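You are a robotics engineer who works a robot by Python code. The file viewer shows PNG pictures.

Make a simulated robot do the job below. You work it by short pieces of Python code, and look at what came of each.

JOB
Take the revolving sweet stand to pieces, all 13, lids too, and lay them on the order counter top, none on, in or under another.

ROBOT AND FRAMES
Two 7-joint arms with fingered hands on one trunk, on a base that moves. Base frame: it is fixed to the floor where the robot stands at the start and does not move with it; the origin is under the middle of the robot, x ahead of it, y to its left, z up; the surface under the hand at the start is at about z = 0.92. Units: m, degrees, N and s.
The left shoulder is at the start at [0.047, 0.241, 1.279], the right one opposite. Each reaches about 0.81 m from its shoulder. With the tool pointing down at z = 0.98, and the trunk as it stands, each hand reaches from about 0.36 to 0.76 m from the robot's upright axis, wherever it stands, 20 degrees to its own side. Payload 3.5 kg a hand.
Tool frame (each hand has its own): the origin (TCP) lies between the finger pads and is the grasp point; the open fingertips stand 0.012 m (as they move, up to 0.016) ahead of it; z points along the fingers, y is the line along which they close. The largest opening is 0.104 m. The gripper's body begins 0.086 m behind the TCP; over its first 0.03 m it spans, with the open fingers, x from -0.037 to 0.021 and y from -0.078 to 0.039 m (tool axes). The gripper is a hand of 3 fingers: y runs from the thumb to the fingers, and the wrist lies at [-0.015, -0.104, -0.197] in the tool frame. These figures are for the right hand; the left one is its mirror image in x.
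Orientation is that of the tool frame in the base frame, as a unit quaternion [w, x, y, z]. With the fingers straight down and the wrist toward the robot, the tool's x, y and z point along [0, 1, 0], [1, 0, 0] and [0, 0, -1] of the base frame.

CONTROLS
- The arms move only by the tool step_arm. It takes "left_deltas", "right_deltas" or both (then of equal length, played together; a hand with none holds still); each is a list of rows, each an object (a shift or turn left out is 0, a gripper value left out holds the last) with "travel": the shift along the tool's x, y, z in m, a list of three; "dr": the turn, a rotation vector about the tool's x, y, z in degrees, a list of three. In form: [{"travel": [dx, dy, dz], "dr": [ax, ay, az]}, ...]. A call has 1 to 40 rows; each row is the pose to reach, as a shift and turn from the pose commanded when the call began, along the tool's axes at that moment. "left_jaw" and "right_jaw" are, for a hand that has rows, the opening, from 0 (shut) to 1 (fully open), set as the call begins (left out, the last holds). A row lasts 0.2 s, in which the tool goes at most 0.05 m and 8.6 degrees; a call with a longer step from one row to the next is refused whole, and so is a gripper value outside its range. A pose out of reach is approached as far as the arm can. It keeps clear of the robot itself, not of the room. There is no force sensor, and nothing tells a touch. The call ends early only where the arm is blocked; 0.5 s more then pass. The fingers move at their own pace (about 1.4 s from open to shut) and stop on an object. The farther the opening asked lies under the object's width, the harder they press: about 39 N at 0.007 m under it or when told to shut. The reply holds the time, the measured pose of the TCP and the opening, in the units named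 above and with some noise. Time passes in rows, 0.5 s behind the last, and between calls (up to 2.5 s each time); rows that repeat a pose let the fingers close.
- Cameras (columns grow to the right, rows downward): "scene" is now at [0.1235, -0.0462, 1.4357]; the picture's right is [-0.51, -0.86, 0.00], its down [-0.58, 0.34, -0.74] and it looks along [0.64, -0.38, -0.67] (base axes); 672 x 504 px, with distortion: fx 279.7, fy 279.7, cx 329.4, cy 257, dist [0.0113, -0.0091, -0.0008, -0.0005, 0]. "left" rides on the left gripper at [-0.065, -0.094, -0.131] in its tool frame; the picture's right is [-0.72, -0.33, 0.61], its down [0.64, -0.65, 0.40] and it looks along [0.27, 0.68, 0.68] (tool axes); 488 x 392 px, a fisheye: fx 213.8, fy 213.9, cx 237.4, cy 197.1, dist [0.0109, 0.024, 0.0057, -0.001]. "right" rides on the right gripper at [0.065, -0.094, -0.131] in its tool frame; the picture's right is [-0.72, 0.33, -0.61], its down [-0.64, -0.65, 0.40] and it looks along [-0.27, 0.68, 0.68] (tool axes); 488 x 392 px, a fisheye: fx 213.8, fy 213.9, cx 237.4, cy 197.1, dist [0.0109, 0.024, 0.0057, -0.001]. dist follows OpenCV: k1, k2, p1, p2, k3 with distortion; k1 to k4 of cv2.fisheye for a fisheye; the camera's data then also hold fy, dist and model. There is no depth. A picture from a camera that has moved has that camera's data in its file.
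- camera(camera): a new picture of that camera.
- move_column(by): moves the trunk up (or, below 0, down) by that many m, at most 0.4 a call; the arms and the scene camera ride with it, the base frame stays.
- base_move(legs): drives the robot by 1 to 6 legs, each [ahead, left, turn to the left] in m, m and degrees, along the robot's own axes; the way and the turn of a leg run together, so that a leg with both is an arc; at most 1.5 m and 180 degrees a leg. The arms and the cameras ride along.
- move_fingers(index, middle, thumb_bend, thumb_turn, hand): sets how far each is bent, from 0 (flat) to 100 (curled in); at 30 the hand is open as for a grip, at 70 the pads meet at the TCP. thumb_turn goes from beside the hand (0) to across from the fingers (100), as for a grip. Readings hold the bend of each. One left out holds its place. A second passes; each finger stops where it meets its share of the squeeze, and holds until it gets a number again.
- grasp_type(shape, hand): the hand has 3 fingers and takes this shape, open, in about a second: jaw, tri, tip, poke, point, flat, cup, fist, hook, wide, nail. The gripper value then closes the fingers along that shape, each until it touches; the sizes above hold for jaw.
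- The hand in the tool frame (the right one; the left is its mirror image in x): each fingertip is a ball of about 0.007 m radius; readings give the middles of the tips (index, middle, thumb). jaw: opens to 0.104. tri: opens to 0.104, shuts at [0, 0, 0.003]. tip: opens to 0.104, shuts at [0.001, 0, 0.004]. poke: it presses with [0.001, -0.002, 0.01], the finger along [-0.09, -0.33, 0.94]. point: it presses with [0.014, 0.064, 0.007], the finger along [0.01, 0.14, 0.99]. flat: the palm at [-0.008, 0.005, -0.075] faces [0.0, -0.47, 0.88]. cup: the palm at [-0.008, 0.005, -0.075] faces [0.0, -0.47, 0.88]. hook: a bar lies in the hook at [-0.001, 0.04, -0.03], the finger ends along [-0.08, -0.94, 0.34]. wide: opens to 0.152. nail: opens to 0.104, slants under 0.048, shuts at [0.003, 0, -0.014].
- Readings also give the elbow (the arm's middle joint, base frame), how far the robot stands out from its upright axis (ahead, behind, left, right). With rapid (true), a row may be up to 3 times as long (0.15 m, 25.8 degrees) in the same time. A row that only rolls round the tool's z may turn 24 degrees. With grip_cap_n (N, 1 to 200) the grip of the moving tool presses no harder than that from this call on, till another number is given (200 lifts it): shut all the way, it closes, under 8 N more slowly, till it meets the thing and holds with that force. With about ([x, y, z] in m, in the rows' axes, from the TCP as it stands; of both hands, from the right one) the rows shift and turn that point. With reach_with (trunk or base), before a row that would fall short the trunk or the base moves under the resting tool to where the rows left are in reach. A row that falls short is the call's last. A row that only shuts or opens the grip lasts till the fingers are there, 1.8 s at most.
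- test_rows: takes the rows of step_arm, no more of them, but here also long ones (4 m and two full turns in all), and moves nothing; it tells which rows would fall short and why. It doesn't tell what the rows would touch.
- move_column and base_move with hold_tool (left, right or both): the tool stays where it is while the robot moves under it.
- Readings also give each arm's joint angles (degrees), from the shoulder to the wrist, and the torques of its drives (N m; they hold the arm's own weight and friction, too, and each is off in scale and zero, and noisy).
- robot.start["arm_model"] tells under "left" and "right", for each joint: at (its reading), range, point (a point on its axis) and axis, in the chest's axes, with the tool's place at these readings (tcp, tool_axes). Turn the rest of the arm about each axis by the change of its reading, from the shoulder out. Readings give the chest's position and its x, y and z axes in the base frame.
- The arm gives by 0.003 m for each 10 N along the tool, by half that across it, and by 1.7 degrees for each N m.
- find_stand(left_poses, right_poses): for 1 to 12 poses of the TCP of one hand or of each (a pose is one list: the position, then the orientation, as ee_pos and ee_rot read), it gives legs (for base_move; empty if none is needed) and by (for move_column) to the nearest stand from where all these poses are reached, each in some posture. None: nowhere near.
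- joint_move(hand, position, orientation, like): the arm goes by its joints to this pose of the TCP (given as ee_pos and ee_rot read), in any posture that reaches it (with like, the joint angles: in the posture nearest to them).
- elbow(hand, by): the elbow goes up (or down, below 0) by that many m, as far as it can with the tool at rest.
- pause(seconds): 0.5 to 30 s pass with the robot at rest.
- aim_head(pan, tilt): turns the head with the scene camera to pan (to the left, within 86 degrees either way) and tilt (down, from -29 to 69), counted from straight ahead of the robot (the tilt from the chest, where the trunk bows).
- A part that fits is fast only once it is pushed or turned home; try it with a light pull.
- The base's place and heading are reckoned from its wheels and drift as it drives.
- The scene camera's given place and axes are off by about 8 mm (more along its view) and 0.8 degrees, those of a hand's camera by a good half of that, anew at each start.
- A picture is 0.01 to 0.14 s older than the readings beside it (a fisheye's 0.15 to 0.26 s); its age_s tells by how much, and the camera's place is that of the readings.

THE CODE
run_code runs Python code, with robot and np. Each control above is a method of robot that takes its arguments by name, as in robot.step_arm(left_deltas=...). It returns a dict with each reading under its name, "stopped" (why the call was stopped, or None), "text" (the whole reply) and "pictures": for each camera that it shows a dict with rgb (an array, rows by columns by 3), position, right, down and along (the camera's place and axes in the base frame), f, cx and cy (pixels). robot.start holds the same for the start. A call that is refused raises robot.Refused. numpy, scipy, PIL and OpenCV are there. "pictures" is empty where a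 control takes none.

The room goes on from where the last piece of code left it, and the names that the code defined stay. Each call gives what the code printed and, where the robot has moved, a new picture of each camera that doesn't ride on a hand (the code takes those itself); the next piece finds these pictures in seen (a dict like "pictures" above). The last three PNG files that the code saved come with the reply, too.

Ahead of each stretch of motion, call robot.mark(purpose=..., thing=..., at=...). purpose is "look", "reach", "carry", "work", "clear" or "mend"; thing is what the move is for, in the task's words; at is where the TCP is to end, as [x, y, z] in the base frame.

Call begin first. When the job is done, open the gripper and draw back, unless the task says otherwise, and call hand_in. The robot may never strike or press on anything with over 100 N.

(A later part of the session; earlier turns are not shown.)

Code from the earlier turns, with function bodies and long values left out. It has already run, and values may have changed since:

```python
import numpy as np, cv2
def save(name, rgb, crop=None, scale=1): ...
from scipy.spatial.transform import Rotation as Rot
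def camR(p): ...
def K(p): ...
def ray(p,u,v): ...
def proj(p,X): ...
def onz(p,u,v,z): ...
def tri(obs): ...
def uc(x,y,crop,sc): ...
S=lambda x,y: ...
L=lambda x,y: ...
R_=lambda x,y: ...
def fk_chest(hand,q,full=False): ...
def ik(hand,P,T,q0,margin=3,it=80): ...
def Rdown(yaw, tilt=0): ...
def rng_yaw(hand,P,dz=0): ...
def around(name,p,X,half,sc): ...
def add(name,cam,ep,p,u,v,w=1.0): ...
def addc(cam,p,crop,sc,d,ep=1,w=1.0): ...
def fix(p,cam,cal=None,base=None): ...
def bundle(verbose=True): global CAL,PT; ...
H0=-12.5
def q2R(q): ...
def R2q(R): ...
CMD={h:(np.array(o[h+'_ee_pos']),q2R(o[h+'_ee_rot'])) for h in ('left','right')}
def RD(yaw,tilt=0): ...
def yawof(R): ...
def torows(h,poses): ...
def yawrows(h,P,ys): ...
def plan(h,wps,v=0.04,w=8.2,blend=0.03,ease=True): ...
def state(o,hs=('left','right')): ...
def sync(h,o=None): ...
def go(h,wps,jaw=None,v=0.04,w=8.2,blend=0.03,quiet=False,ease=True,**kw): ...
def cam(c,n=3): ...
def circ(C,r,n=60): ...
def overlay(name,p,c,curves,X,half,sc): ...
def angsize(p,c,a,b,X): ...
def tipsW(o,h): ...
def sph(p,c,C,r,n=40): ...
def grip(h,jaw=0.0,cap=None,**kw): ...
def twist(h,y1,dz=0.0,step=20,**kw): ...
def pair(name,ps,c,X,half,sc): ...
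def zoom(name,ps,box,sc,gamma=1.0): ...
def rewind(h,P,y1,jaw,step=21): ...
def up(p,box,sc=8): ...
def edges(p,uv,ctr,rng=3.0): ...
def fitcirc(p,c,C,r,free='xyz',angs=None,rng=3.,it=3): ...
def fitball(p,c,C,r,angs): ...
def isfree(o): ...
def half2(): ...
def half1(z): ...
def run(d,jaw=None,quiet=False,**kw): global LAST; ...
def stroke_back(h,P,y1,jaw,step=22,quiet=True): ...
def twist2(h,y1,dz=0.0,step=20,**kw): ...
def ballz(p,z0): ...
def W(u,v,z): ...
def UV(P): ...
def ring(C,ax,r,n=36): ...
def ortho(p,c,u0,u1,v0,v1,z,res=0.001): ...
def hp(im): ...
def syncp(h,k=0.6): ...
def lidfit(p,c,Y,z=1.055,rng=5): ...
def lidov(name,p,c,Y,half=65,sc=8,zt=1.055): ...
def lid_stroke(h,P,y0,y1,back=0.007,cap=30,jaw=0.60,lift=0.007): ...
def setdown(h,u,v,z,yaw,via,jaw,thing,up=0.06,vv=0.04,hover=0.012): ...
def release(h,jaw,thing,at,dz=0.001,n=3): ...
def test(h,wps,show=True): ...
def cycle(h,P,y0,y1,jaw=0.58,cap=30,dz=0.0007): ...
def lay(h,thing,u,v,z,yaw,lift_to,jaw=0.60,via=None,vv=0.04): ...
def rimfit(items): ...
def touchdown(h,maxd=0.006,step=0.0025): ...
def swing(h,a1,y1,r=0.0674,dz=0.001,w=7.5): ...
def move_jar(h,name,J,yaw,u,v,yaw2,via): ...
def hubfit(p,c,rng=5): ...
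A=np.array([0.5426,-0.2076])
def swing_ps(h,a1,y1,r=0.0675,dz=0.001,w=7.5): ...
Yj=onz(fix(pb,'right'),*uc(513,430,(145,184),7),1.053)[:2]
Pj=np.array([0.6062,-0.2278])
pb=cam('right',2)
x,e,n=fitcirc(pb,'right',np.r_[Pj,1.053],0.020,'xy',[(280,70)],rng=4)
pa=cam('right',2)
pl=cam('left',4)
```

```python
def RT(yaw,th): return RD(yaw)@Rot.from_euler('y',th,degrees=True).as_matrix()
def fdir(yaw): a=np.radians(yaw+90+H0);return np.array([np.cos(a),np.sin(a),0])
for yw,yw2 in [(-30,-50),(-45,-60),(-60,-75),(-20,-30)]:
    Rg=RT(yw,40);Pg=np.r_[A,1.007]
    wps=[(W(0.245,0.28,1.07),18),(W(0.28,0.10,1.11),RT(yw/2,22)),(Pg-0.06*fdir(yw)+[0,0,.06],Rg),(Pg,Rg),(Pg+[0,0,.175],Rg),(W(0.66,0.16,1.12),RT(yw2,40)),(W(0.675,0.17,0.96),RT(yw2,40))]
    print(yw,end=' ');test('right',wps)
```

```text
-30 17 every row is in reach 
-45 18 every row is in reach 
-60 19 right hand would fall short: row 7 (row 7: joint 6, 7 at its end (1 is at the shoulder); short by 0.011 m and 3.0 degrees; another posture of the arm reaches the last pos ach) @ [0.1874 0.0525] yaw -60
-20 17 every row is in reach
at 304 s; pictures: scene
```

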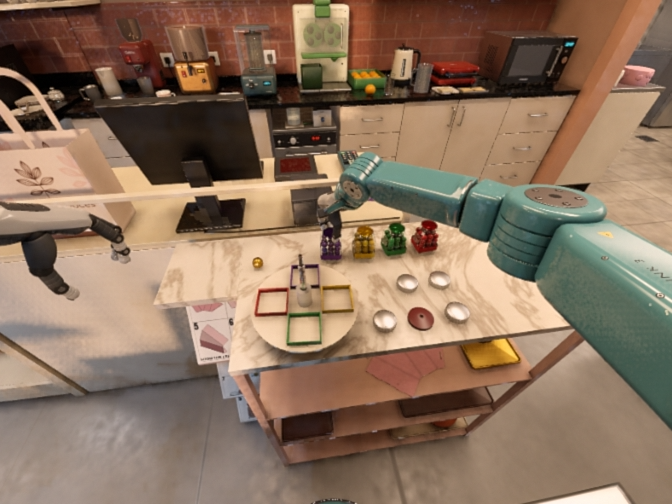

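```python
release('right',0.56,'purple jar',W(0.245,0.28,1.07),dz=0.003)
yw=-25;Rg=RT(yw,40);Pg=np.r_[A,1.007]
robot.mark(purpose='reach',thing='revolving tray of the sweet stand',at=[float(x) for x in Pg])
o=go('right',[(W(0.243,0.28,1.065),17),(W(0.275,0.12,1.10),RT(-8,20)),(Pg-0.05*fdir(yw)+[0,0,.04],Rg)],v=0.04)
pa=cam('right',3);sa=cam('scene',3);pl=cam('left',3)
cur=[circ(np.r_[A,1.0185],.014),circ(np.r_[A,.971],.014),circ(np.r_[A,.971],.112,120),circ(np.r_[A,1.107],.004)]
ca=overlay('a.png',pa,'right',cur,np.r_[A,1.02],110,4)
overlay('l.png',sa,'scene',cur,np.r_[A,1.02],70,7)
```

```text
t 307.1 rows 10
right pos [ 0.5119 -0.2464  1.0476] yaw -24.9 err mm [-0.3  0.9  0.6] rot err [-0.  -0.1  0.1] w 0.0567 bend [48.0, 48.0, 49.0, 100.0] 
   q [71.9, 38.5, -88.9, 127.9, 17.5, -77.4, 133.5] tau [10.91, 1.1, 4.85, 1.71, -0.65, 0.23, 0.08] 
   tips [[0.0061, 0.0361, 0.0039], [-0.0111, 0.036, 0.0043], [0.0, -0.0373, 0.0037]]
{"right joints allow a turn about the tool's z of": [80.0, -360.0]}
a.png crop (77, 131) scale 4
l.png crop (232, 216) scale 7
at 307 s; pictures: scene, a.png, l.png
```

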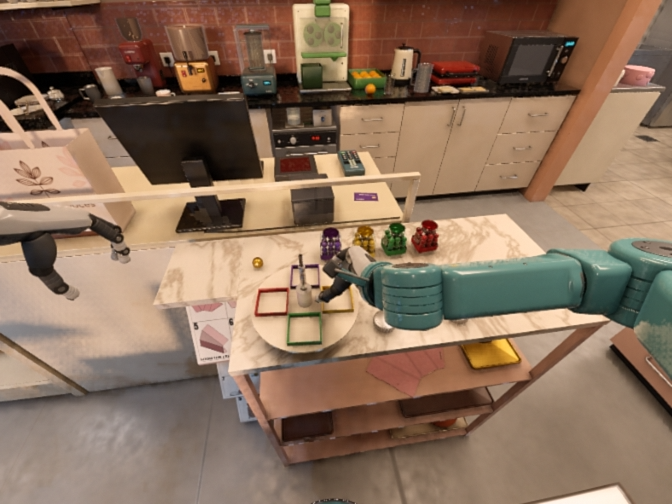

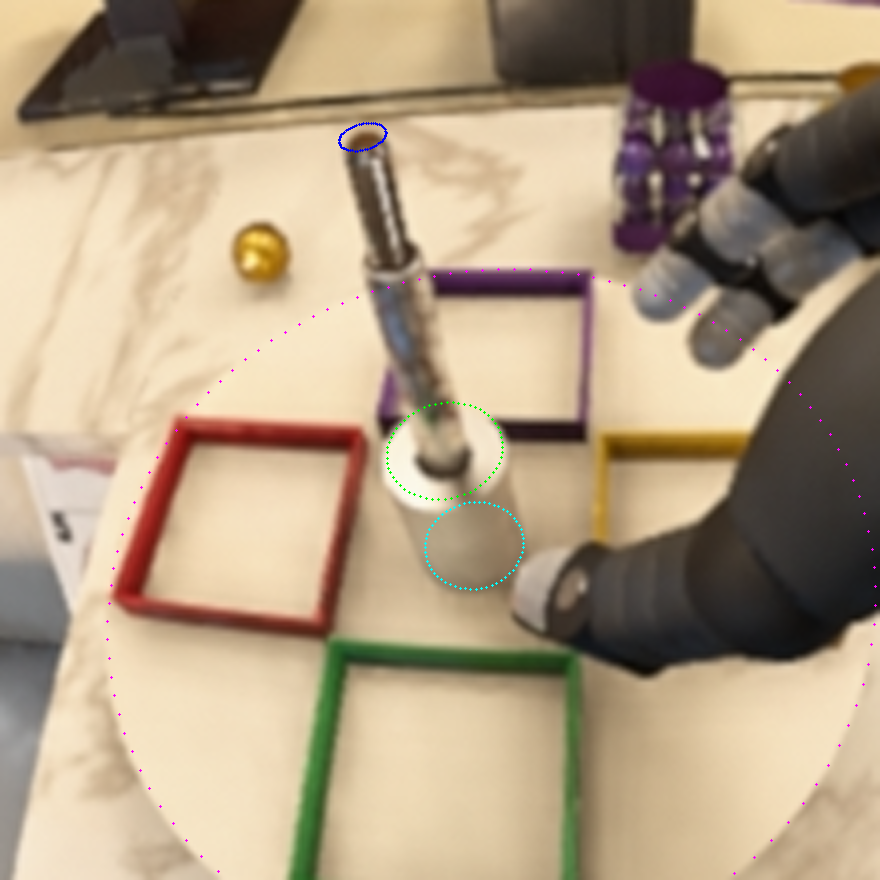

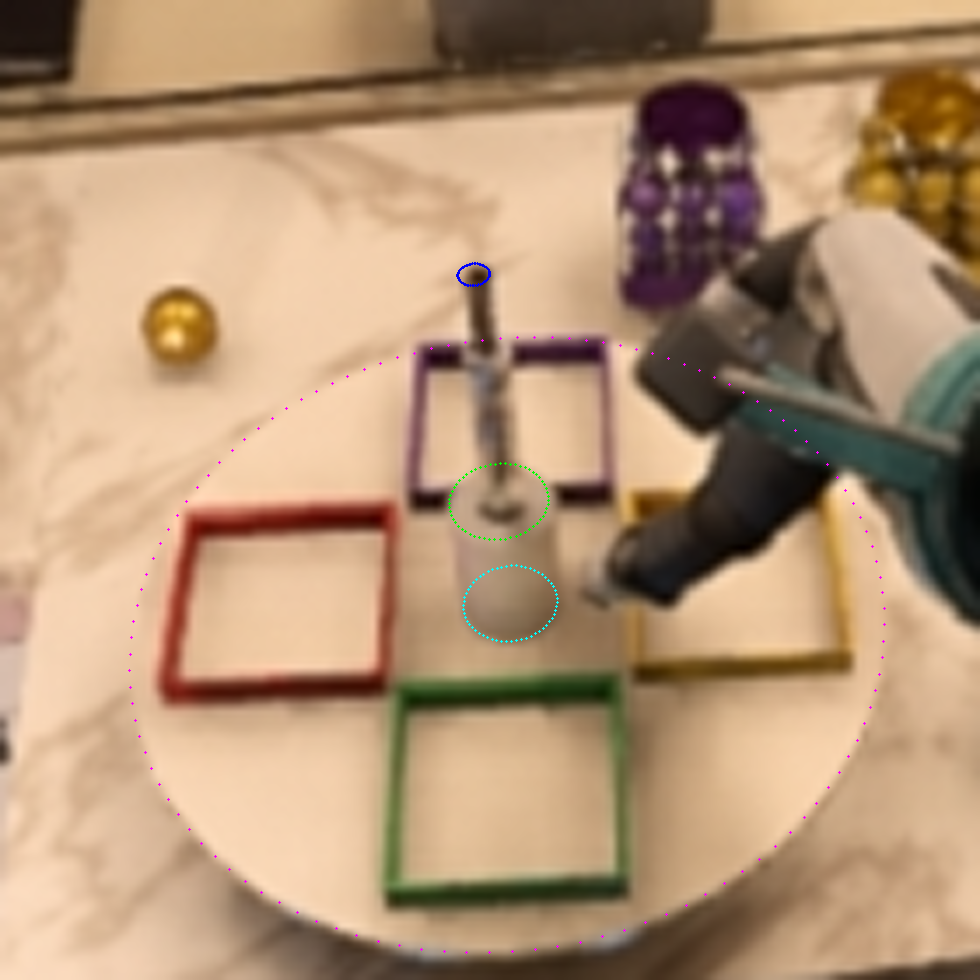

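```python
A=np.array([0.5416,-0.2078]);Pg=np.r_[A,1.006]-0.001*fdir(yw);syncp('right',0.4)
o=go('right',[(Pg,Rg)],v=0.018)
o=grip('right',0,30)
p0=cam('right',2);s0_=cam('scene',2);l0=cam('left',2)
robot.mark(purpose='carry',thing='revolving tray of the sweet stand',at=[float(x) for x in W(0.675,0.17,0.965)])
o=go('right',[(CMD['right'][0]+[0,0,.02],Rg)],v=0.007)
p1=cam('right',2);s1_=cam('scene',2);l1_=cam('left',2)
zoom('a.png',[p0,p1],(100,120,320,340),3,0.8)
zoom('l.png',[s0_,s1_],(235,225,385,365),5,0.8)
zoom('r.png',[l0,l1_],(290,40,440,190),5,0.8)
```

```text
t 308.4 rows 5
right pos [ 0.5419 -0.2065  1.0041] yaw -24.9 err mm [ 0.9  2.1 -1.9] rot err [-0.  -0.1  0.1] w 0.0567 bend [48.0, 48.0, 49.0, 100.0] 
   q [67.4, 28.7, -90.2, 115.8, 12.2, -74.9, 134.1] tau [10.78, -0.2, 4.96, 2.03, -0.82, 0.16, 0.11] 
   tips [[0.0061, 0.0361, 0.0039], [-0.0111, 0.036, 0.0043], [0.0, -0.0373, 0.0037]]
{"right joints allow a turn about the tool's z of": [90.0, -360.0]}
t 310.3 rows 1
right pos [ 0.5419 -0.2063  1.0041] yaw -24.9 err mm [ 0.9  2.3 -1.9] rot err [-0.  -0.1  0.1] w 0.0229 bend [64.0, 61.0, 60.0, 100.0] 
   q [67.4, 28.7, -90.2, 115.9, 12.1, -74.9, 134.1] tau [11.33, -0.14, 4.68, 1.92, -0.69, 0.16, 0.1] 
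   tips [[0.0062, 0.0163, 0.004], [-0.0112, 0.0187, 0.0038], [0.0011, -0.02, 0.0035]]
{"right joints allow a turn about the tool's z of": [90.0, -360.0]}
t 311.6 rows 4
right pos [ 0.5426 -0.206   1.0223] yaw -24.9 err mm [ 1.6  2.6 -3.7] rot err [-0.3 -0.1  0.1] w 0.0189 bend [65.0, 61.0, 60.0, 100.0] 
   q [69.5, 28.6, -89.5, 117.3, 14.8, -76.7, 133.7] tau [13.84, 0.83, 6.49, 3.37, -0.99, 0.06, 0.2] 
   tips [[0.0065, 0.0139, 0.0028], [-0.0116, 0.0177, 0.0039], [0.0009, -0.0187, 0.0018]]
{"right joints allow a turn about the tool's z of": [80.0, -360.0]}
at 312 s; pictures: scene, a.png, l.png, r.png
```

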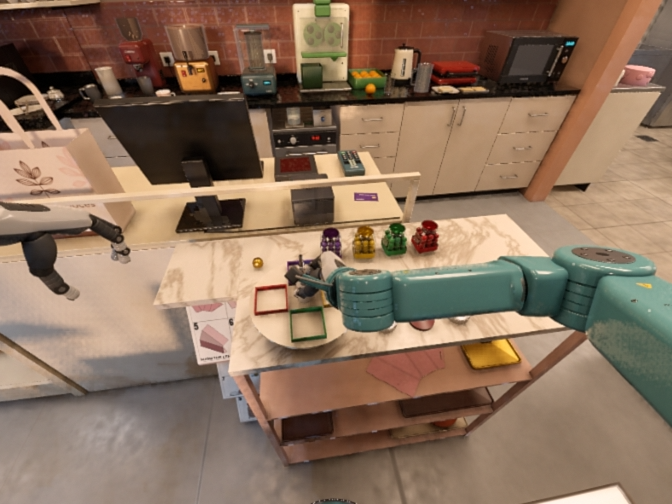

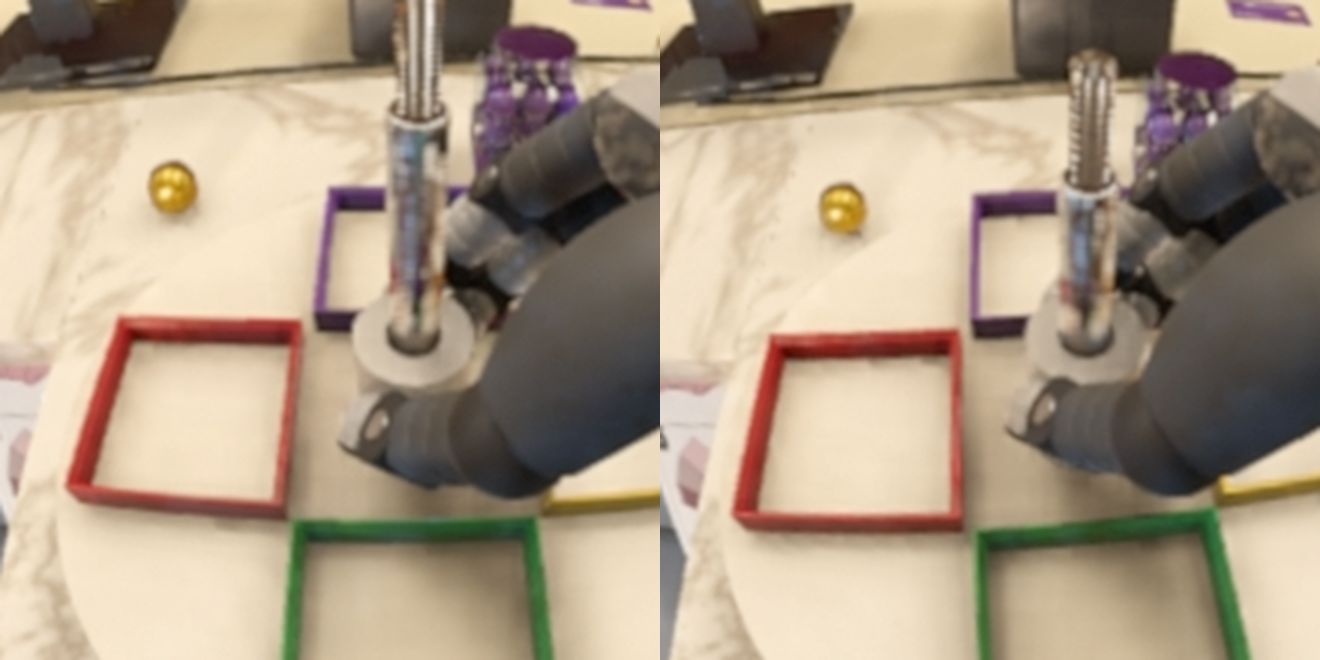

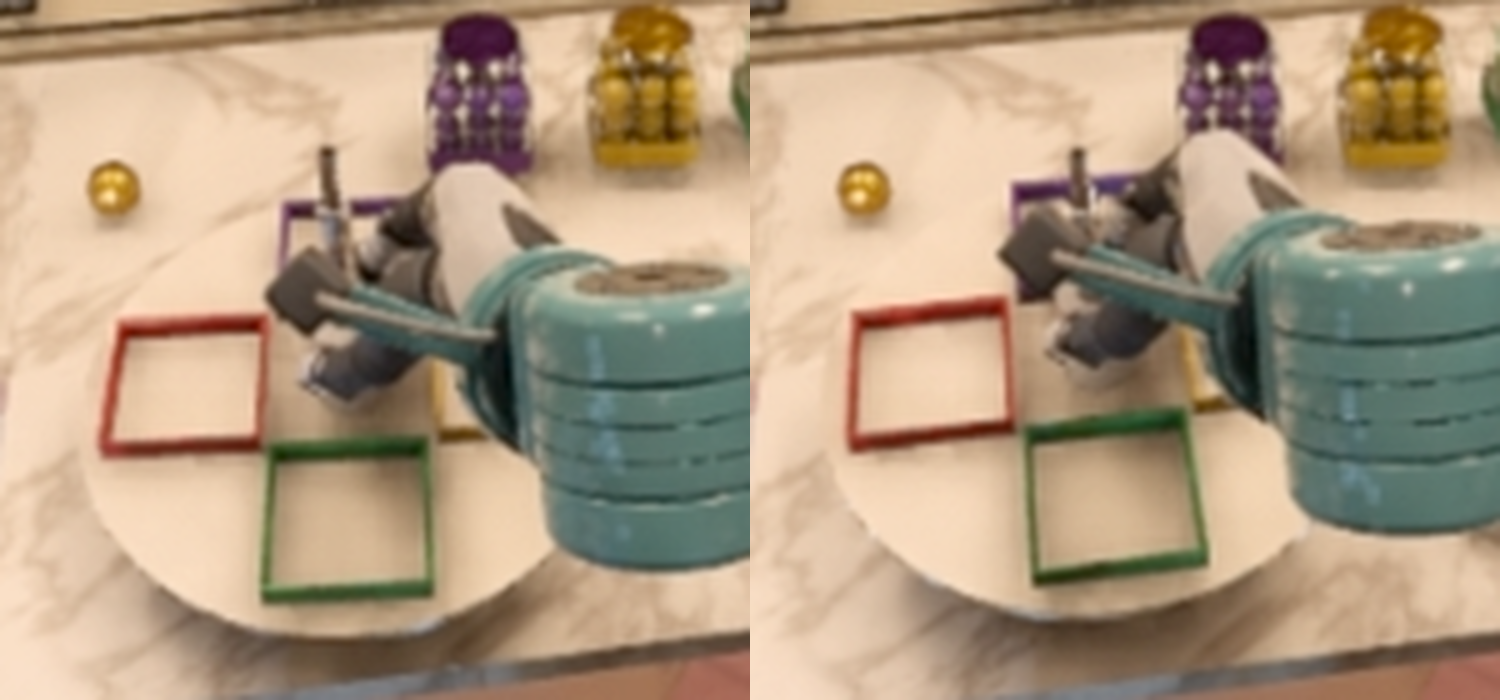

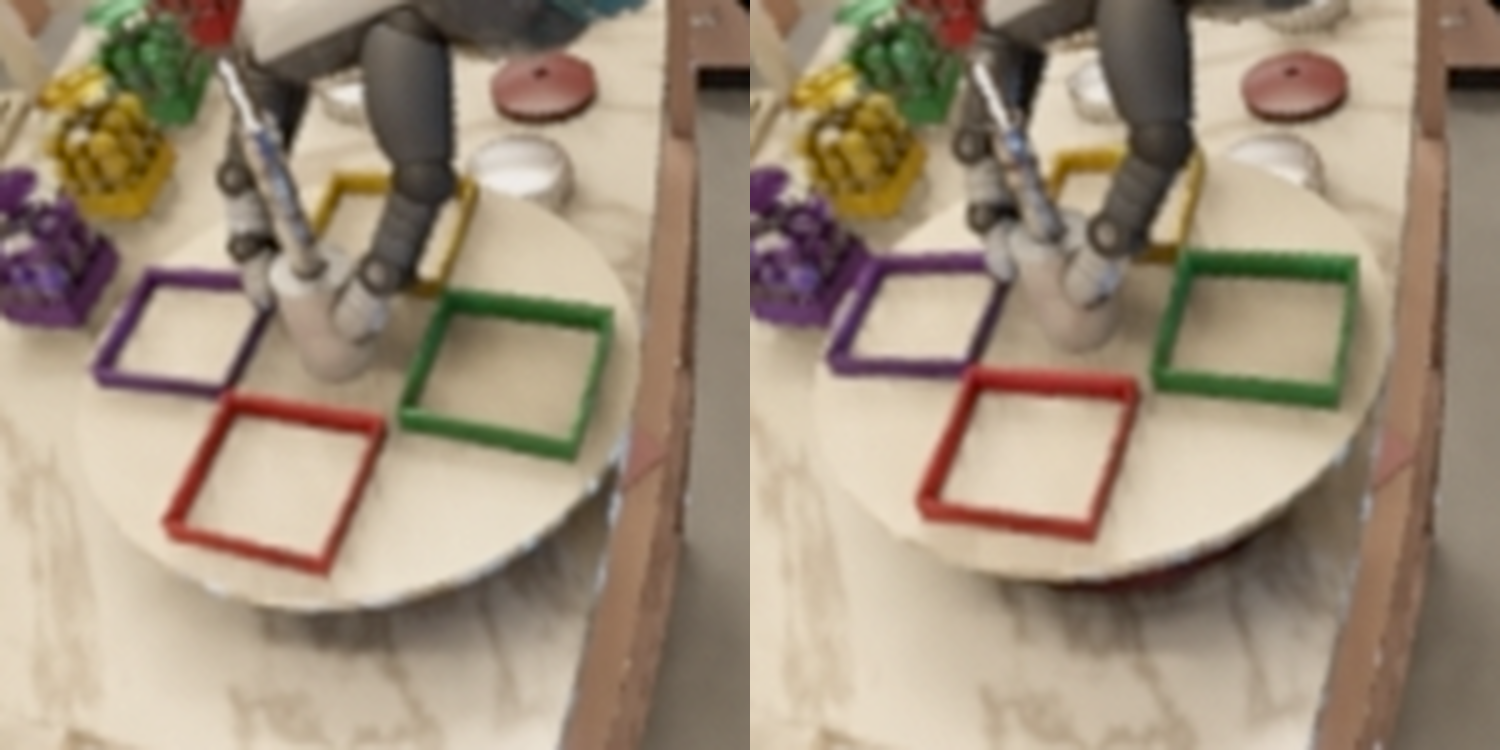

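```python
Pm=np.array(o['right_ee_pos']);Rm=q2R(o['right_ee_rot'])
for p,z,P_ in ((p0,1.016,np.array([0.5419,-0.2063,1.0041])),(p1,1.034,Pm)):
    pass
h0=tri([(fix(p0,'right'),*uc(413,337,(100,120),3)),(fix(l0,'left'),*uc(306,268,(290,40),5))]);print(h0)
h1=tri([(fix(p1,'right'),*uc(427,340,(100,120),3)),(fix(l1_,'left'),*uc(1047-750,234,(290,40),5))]);print(h1)
for h,P_ in ((h0[0],np.array([0.5419,-0.2063,1.0041])),(h1[0],Pm)):
    d=h-P_;print('f',round(d@fdir(yw),4),'y',round(d@Rg[:,1],4),'up',round(d[2],4))
T=tipsW(o,'right')
overlay('a.png',p1,'right',[sph(p1,'right',t,.007) for t in T]+[circ(h1[0],.015),circ(h1[0]-[0,0,.045],.015)],Pm,70,7)
overlay('l.png',l1_,'left',[sph(l1_,'left',t,.007,16) for t in T]+[circ(h1[0],.015),circ(h1[0]-[0,0,.045],.112,120)],Pm,70,7)
```

```text
(array([ 0.5415, -0.2086,  1.019 ]), [[0.2, -2.3], [0.8, 0.5]])
(array([ 0.5425, -0.211 ,  1.0305]), [[0.0, -0.4], [0.2, 0.1]])
f -0.0021 y 0.0011 up 0.0149
f -0.004 y 0.003 up 0.0082
a.png crop (165, 170) scale 7
l.png crop (280, 21) scale 7
at 312 s; pictures: a.png, l.png
```

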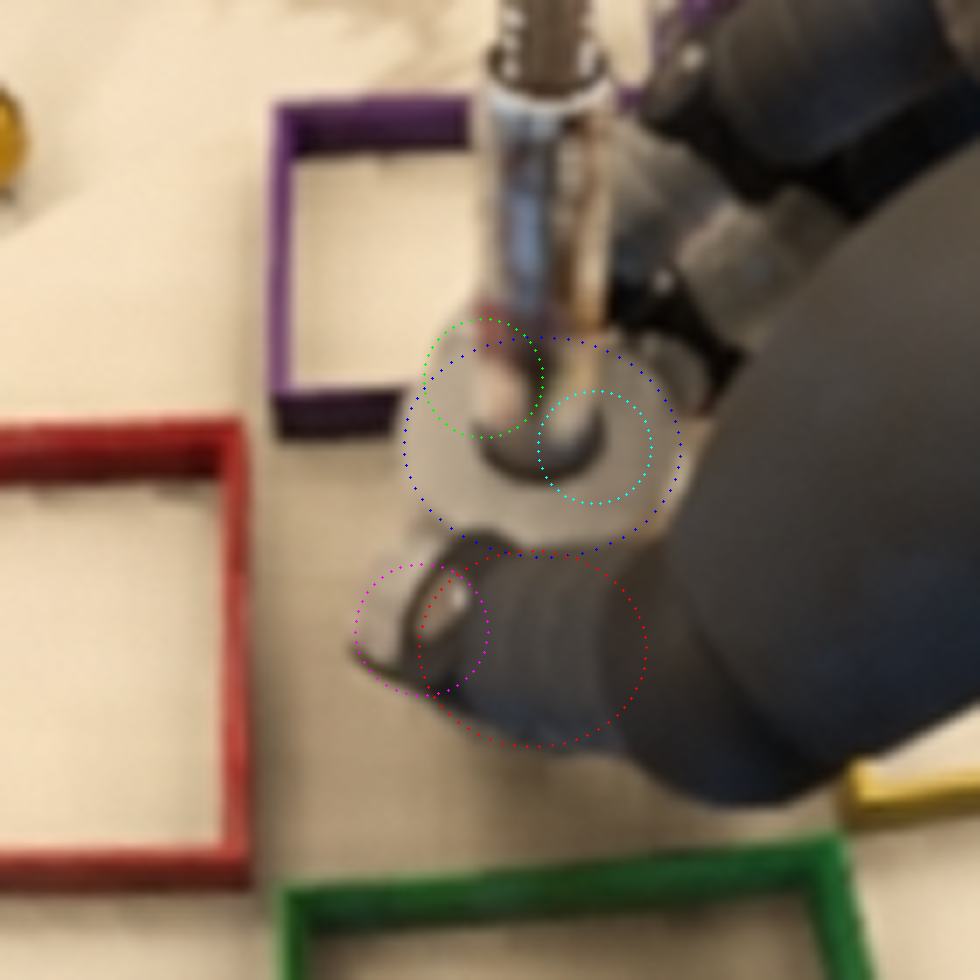

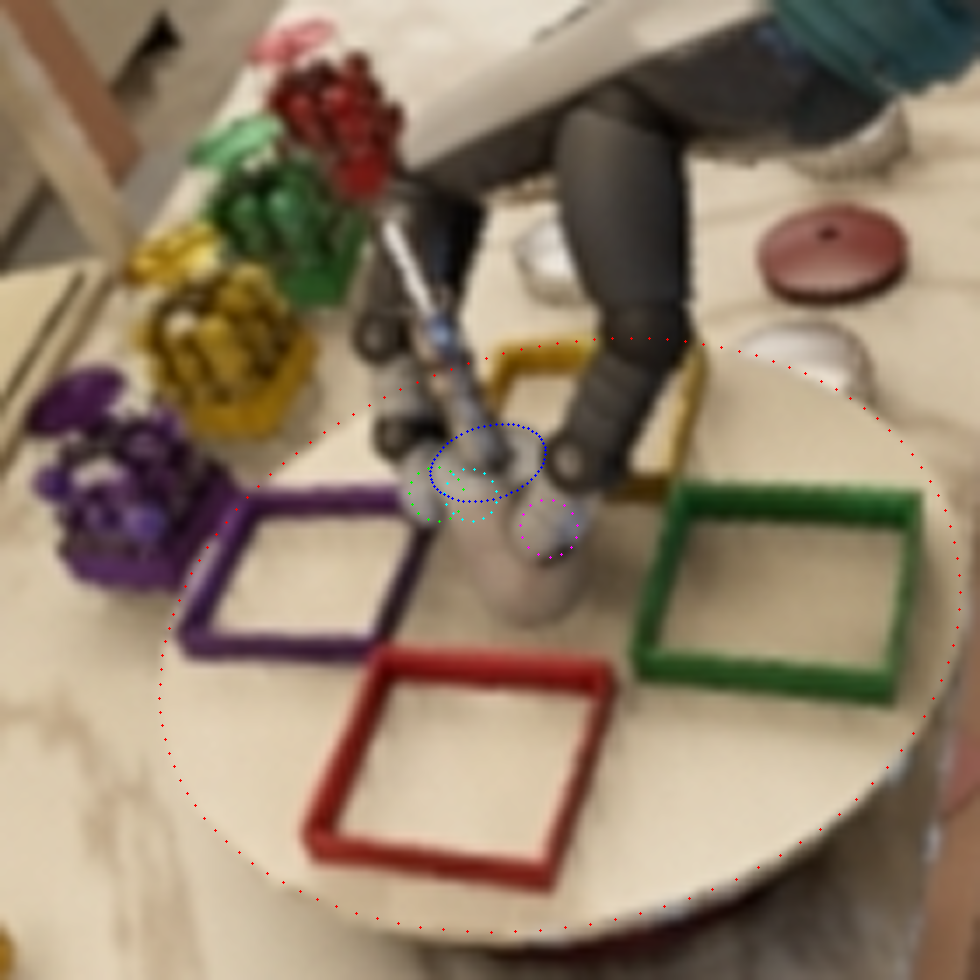

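```python
o=go('right',[(CMD['right'][0]+[0,0,.04]-0.0015*fdir(yw),Rg)],v=0.012)
p2=cam('right',2);s2_=cam('scene',2);l2_=cam('left',2)
zoom('a.png',[p1,p2],(100,120,320,340),3,0.8)
zoom('l.png',[s1_,s2_],(235,215,385,365),5,0.8)
zoom('r.png',[l1_,l2_],(280,30,440,190),5,0.8)
```

```text
t 312.8 rows 5
right pos [ 0.5422 -0.2071  1.0615] yaw -24.9 err mm [ 2.1  2.7 -4.5] rot err [-0.3 -0.1  0.1] w 0.0188 bend [64.0, 61.0, 61.0, 100.0] 
   q [73.7, 28.9, -86.6, 120.6, 20.6, -80.3, 132.2] tau [13.42, 0.69, 6.42, 3.26, -0.66, -0.2, 0.12] 
   tips [[0.0056, 0.0148, 0.0047], [-0.012, 0.0186, 0.0033], [0.0009, -0.0187, 0.0018]]
{"right joints allow a turn about the tool's z of": [80.0, -360.0]}
at 313 s; pictures: scene, a.png, l.png, r.png
```

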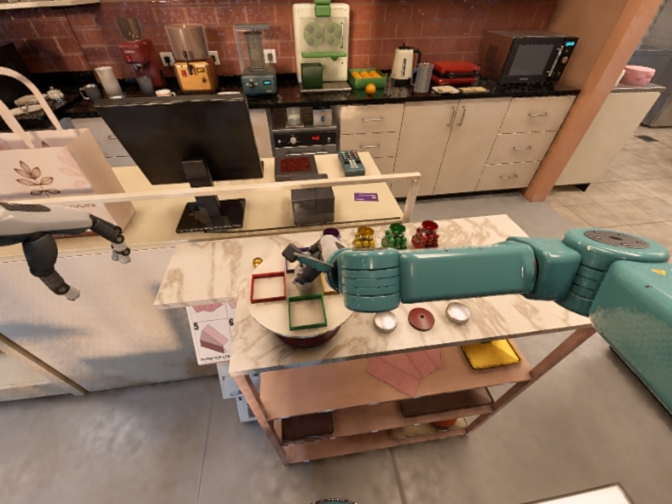

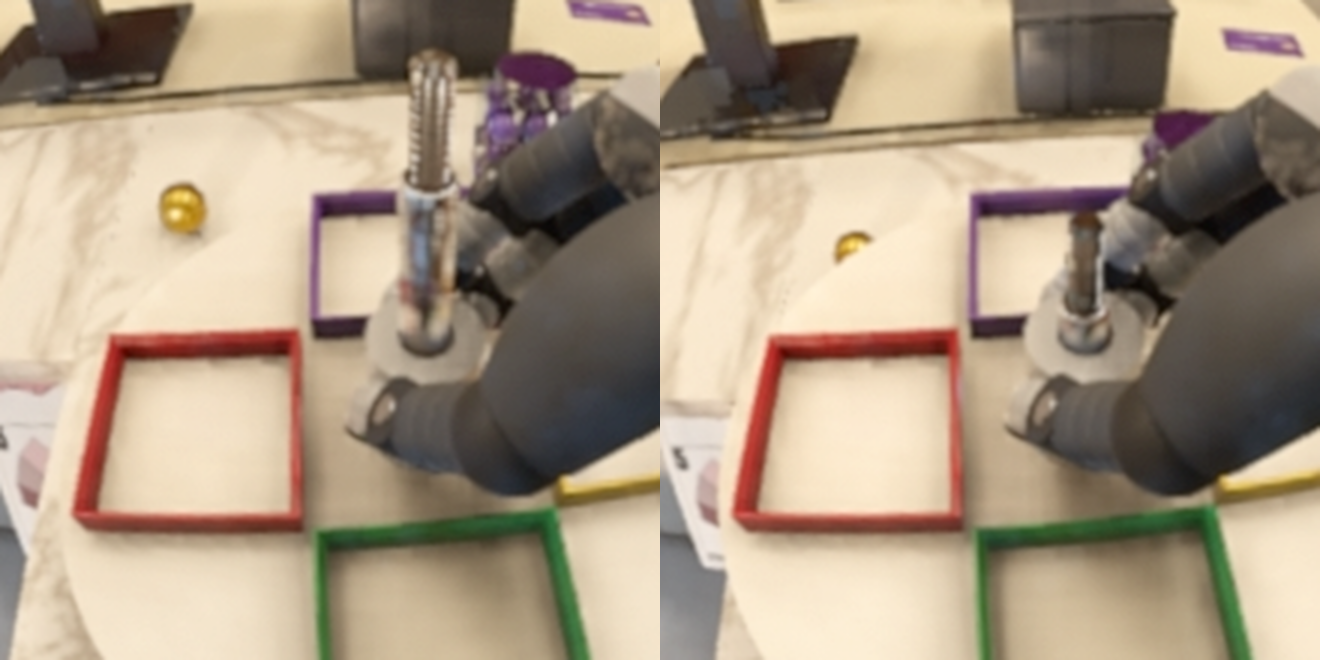

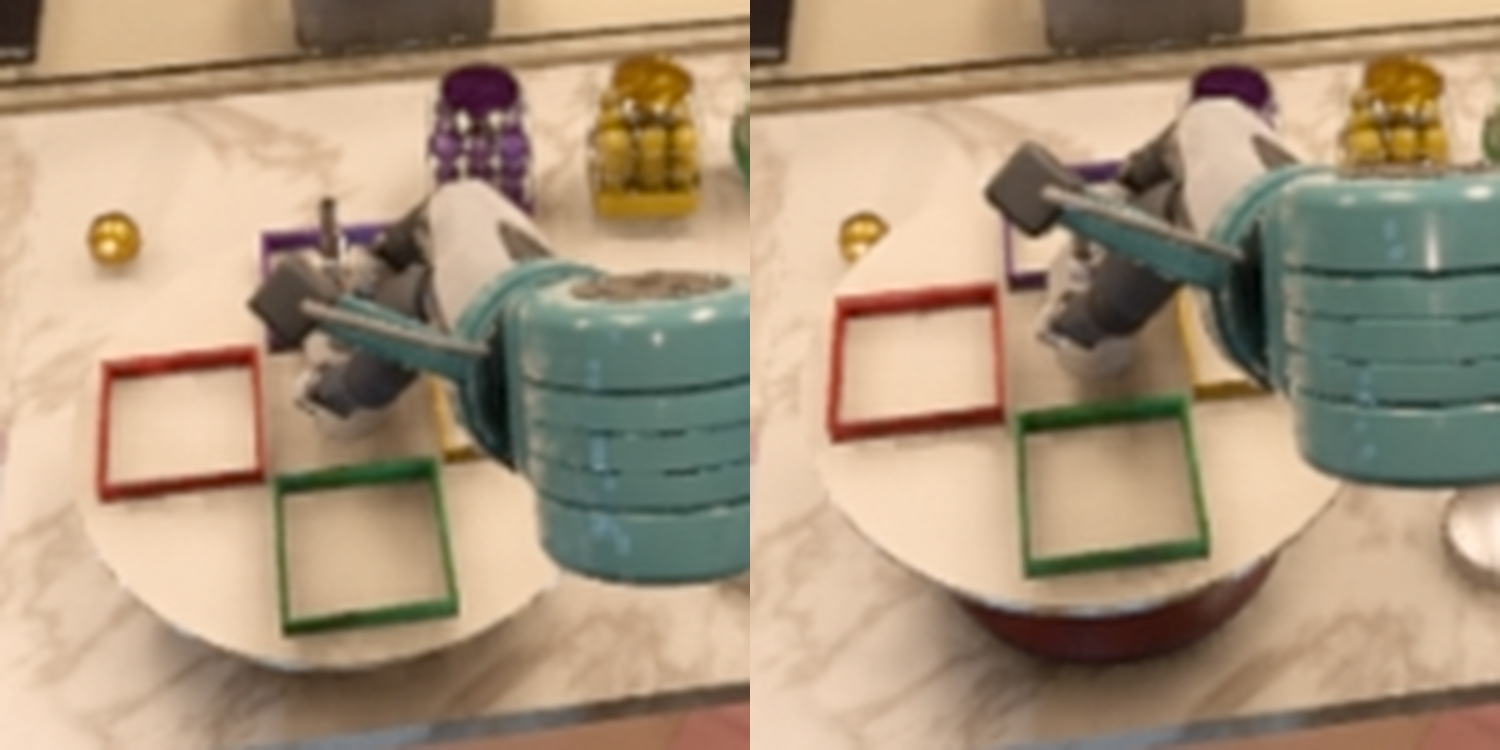

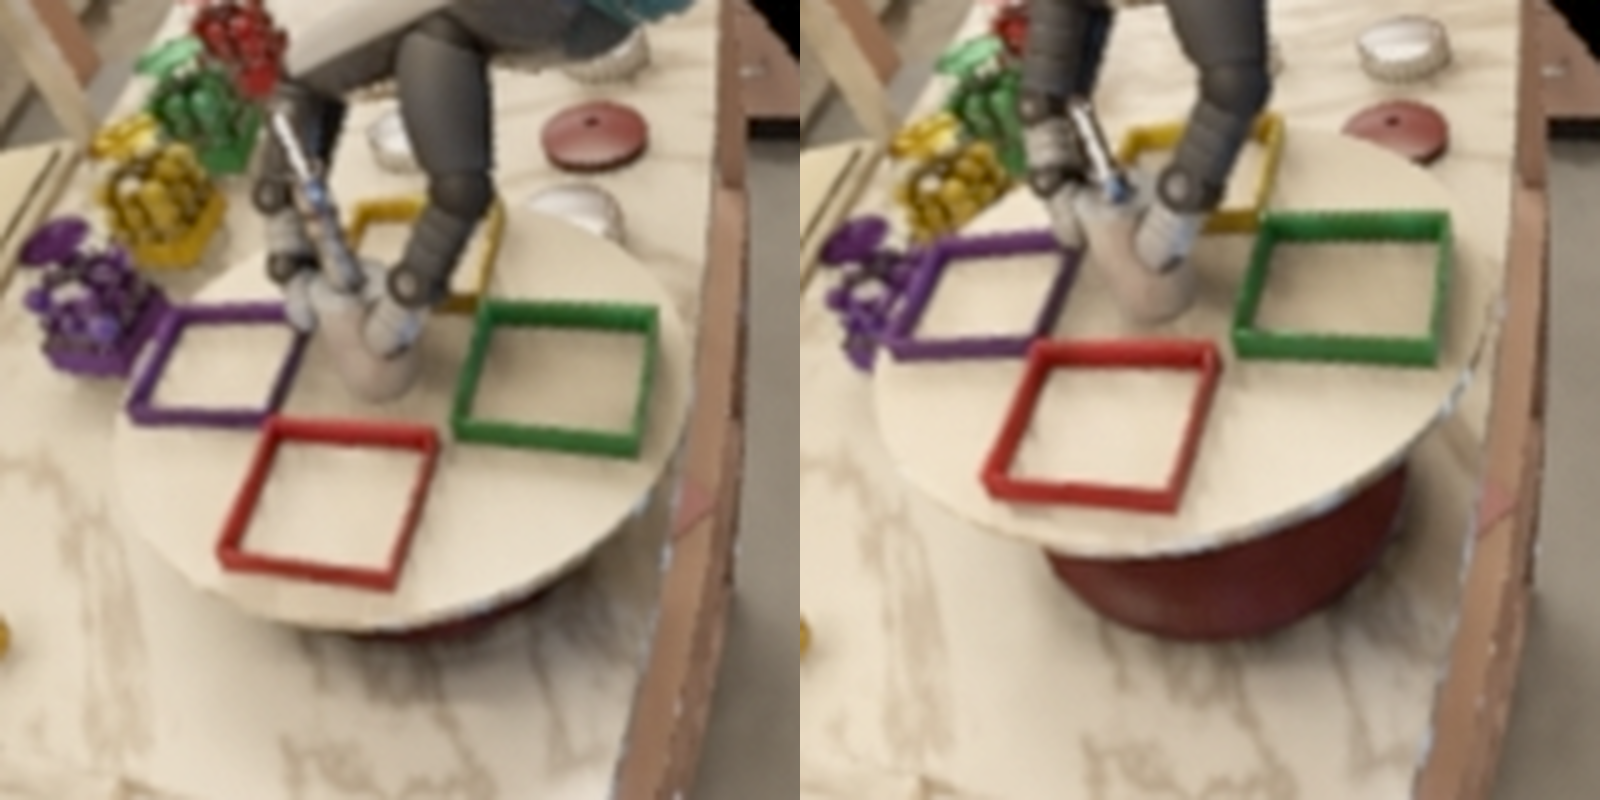

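```python
o=go('right',[(CMD['right'][0]+[0,0,.122],Rg)],v=0.016)
p3=cam('right',2);s3_=cam('scene',2);l3_=cam('left',2)
zoom('a.png',[p2,p3],(100,120,320,340),3,0.8)
zoom('l.png',[s3_],(205,165,405,375),5,0.8)
zoom('r.png',[l3_],(240,0,440,190),5,0.8)
```

```text
t 315.1 rows 9
right pos [ 0.5395 -0.2089  1.1876] yaw -25.0 err mm [-0.6  0.9 -0.4] rot err [-0.2  0.  -0. ] w 0.0001 bend [67.0, 71.0, 70.0, 100.0] 
   q [86.9, 27.9, -74.8, 123.6, 40.3, -90.0, 127.3] tau [11.66, 0.14, 5.18, -0.28, -0.83, 0.27, 0.1] 
   tips [[0.0057, 0.007, 0.0053], [-0.0115, 0.0045, 0.0043], [-0.0001, -0.0057, 0.0022]]
{"right joints allow a turn about the tool's z of": [60.0, -360.0]}
at 315 s; pictures: scene, a.png, l.png, r.png
```

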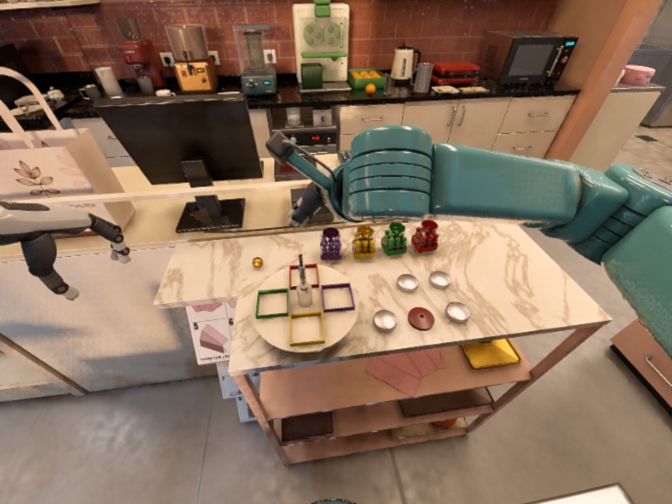

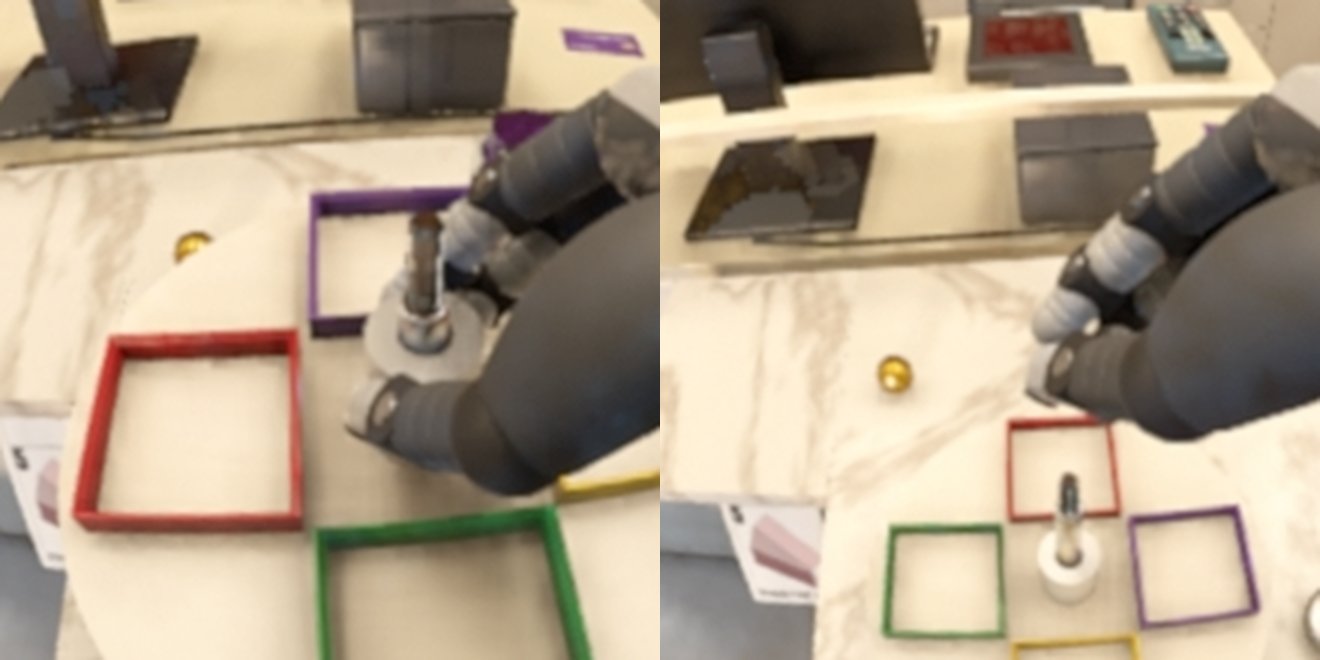

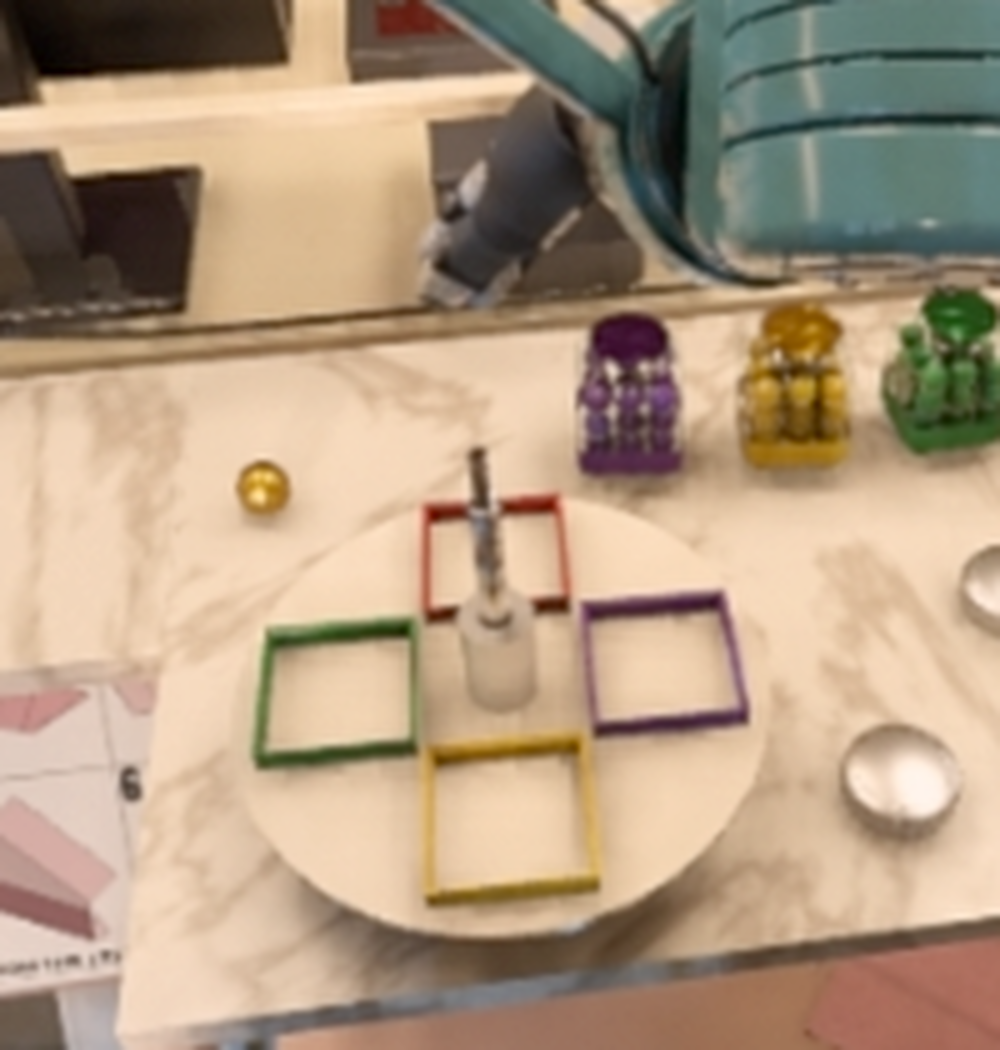

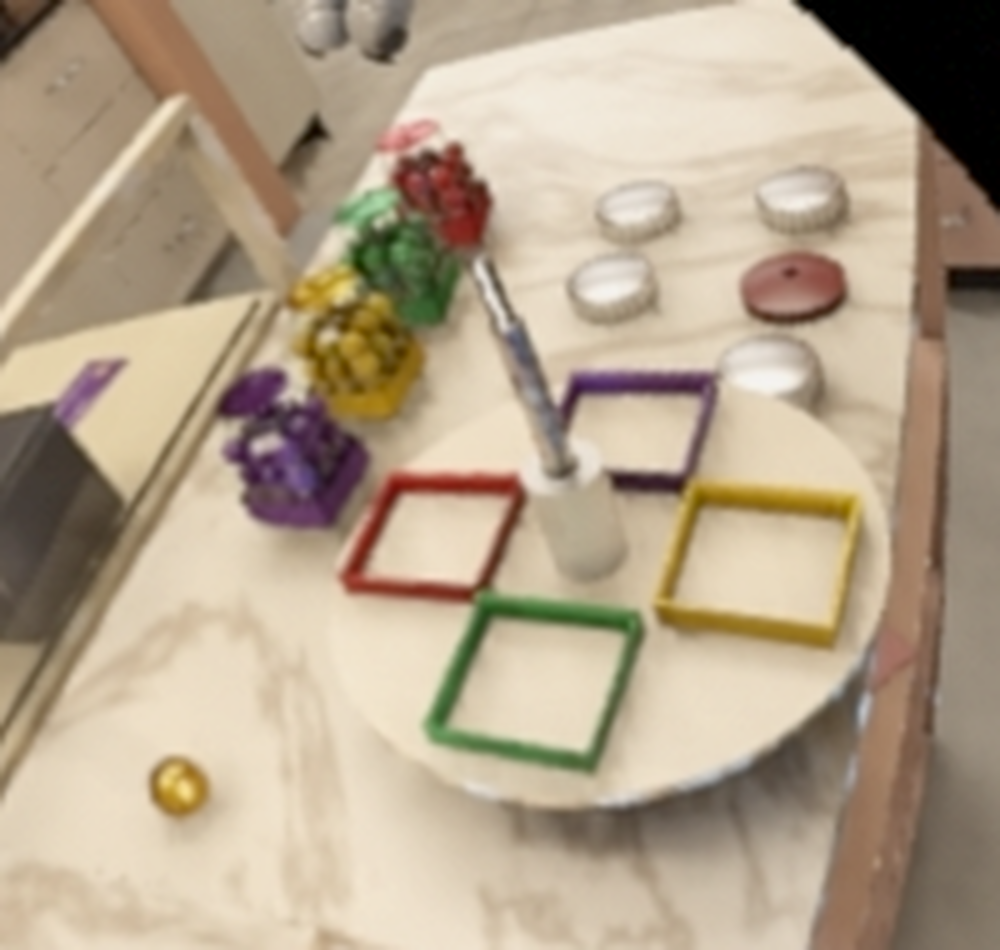

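```python
Rg=RT(yw,30);Pg=np.r_[A,1.002]-0.0007*fdir(yw)
robot.mark(purpose='mend',thing='revolving tray of the sweet stand',at=[float(x) for x in Pg])
syncp('right',0.5)
print(test('right',[(Pg-0.03*fdir(yw)+[0,0,.10],Rg),(Pg,Rg),(Pg+[0,0,.18],Rg),(W(0.40,0.11,1.02),RT(-35,30)),(W(0.675,0.16,.96),RT(-40,30))]))
o=go('right',[(Pg-0.03*fdir(yw)+[0,0,.12],RT(yw,34)),(Pg-0.022*fdir(yw)+[0,0,.02],Rg)],v=0.035,jaw=0.54)
pa=cam('right',3);pl=cam('left',3);sa=cam('scene',3)
cur=[circ(np.r_[A,1.0165],.015),circ(np.r_[A,.971],.015),circ(np.r_[A,.971],.112,120),circ(np.r_[A,1.107],.004)]
ca=overlay('a.png',pa,'right',cur,np.r_[A,1.04],100,5)
cl=overlay('l.png',pl,'left',cur,np.r_[A,1.04],70,7)
cs=overlay('r.png',sa,'scene',cur,np.r_[A,1.02],70,7)
```

```text
12 every row is in reach 
True
t 317.0 rows 6
right pos [ 0.5269 -0.2253  1.0208] yaw -24.9 err mm [-0.9  0.5 -1.2] rot err [-0.2 -0.1  0.1] w 0.0548 bend [49.0, 48.0, 49.0, 100.0] 
   q [74.0, 28.3, -90.7, 118.6, 23.6, -83.7, 128.3] tau [11.91, 0.71, 5.29, 1.7, -0.61, 0.06, 0.07] 
   tips [[0.006, 0.0348, 0.0049], [-0.0115, 0.0353, 0.0033], [0.0, -0.0357, 0.003]]
{"right joints allow a turn about the tool's z of": [70.0, -360.0]}
a.png crop (112, 115) scale 5
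l.png crop (278, 12) scale 7
r.png crop (233, 217) scale 7
at 317 s; pictures: scene, a.png, l.png, r.png
```

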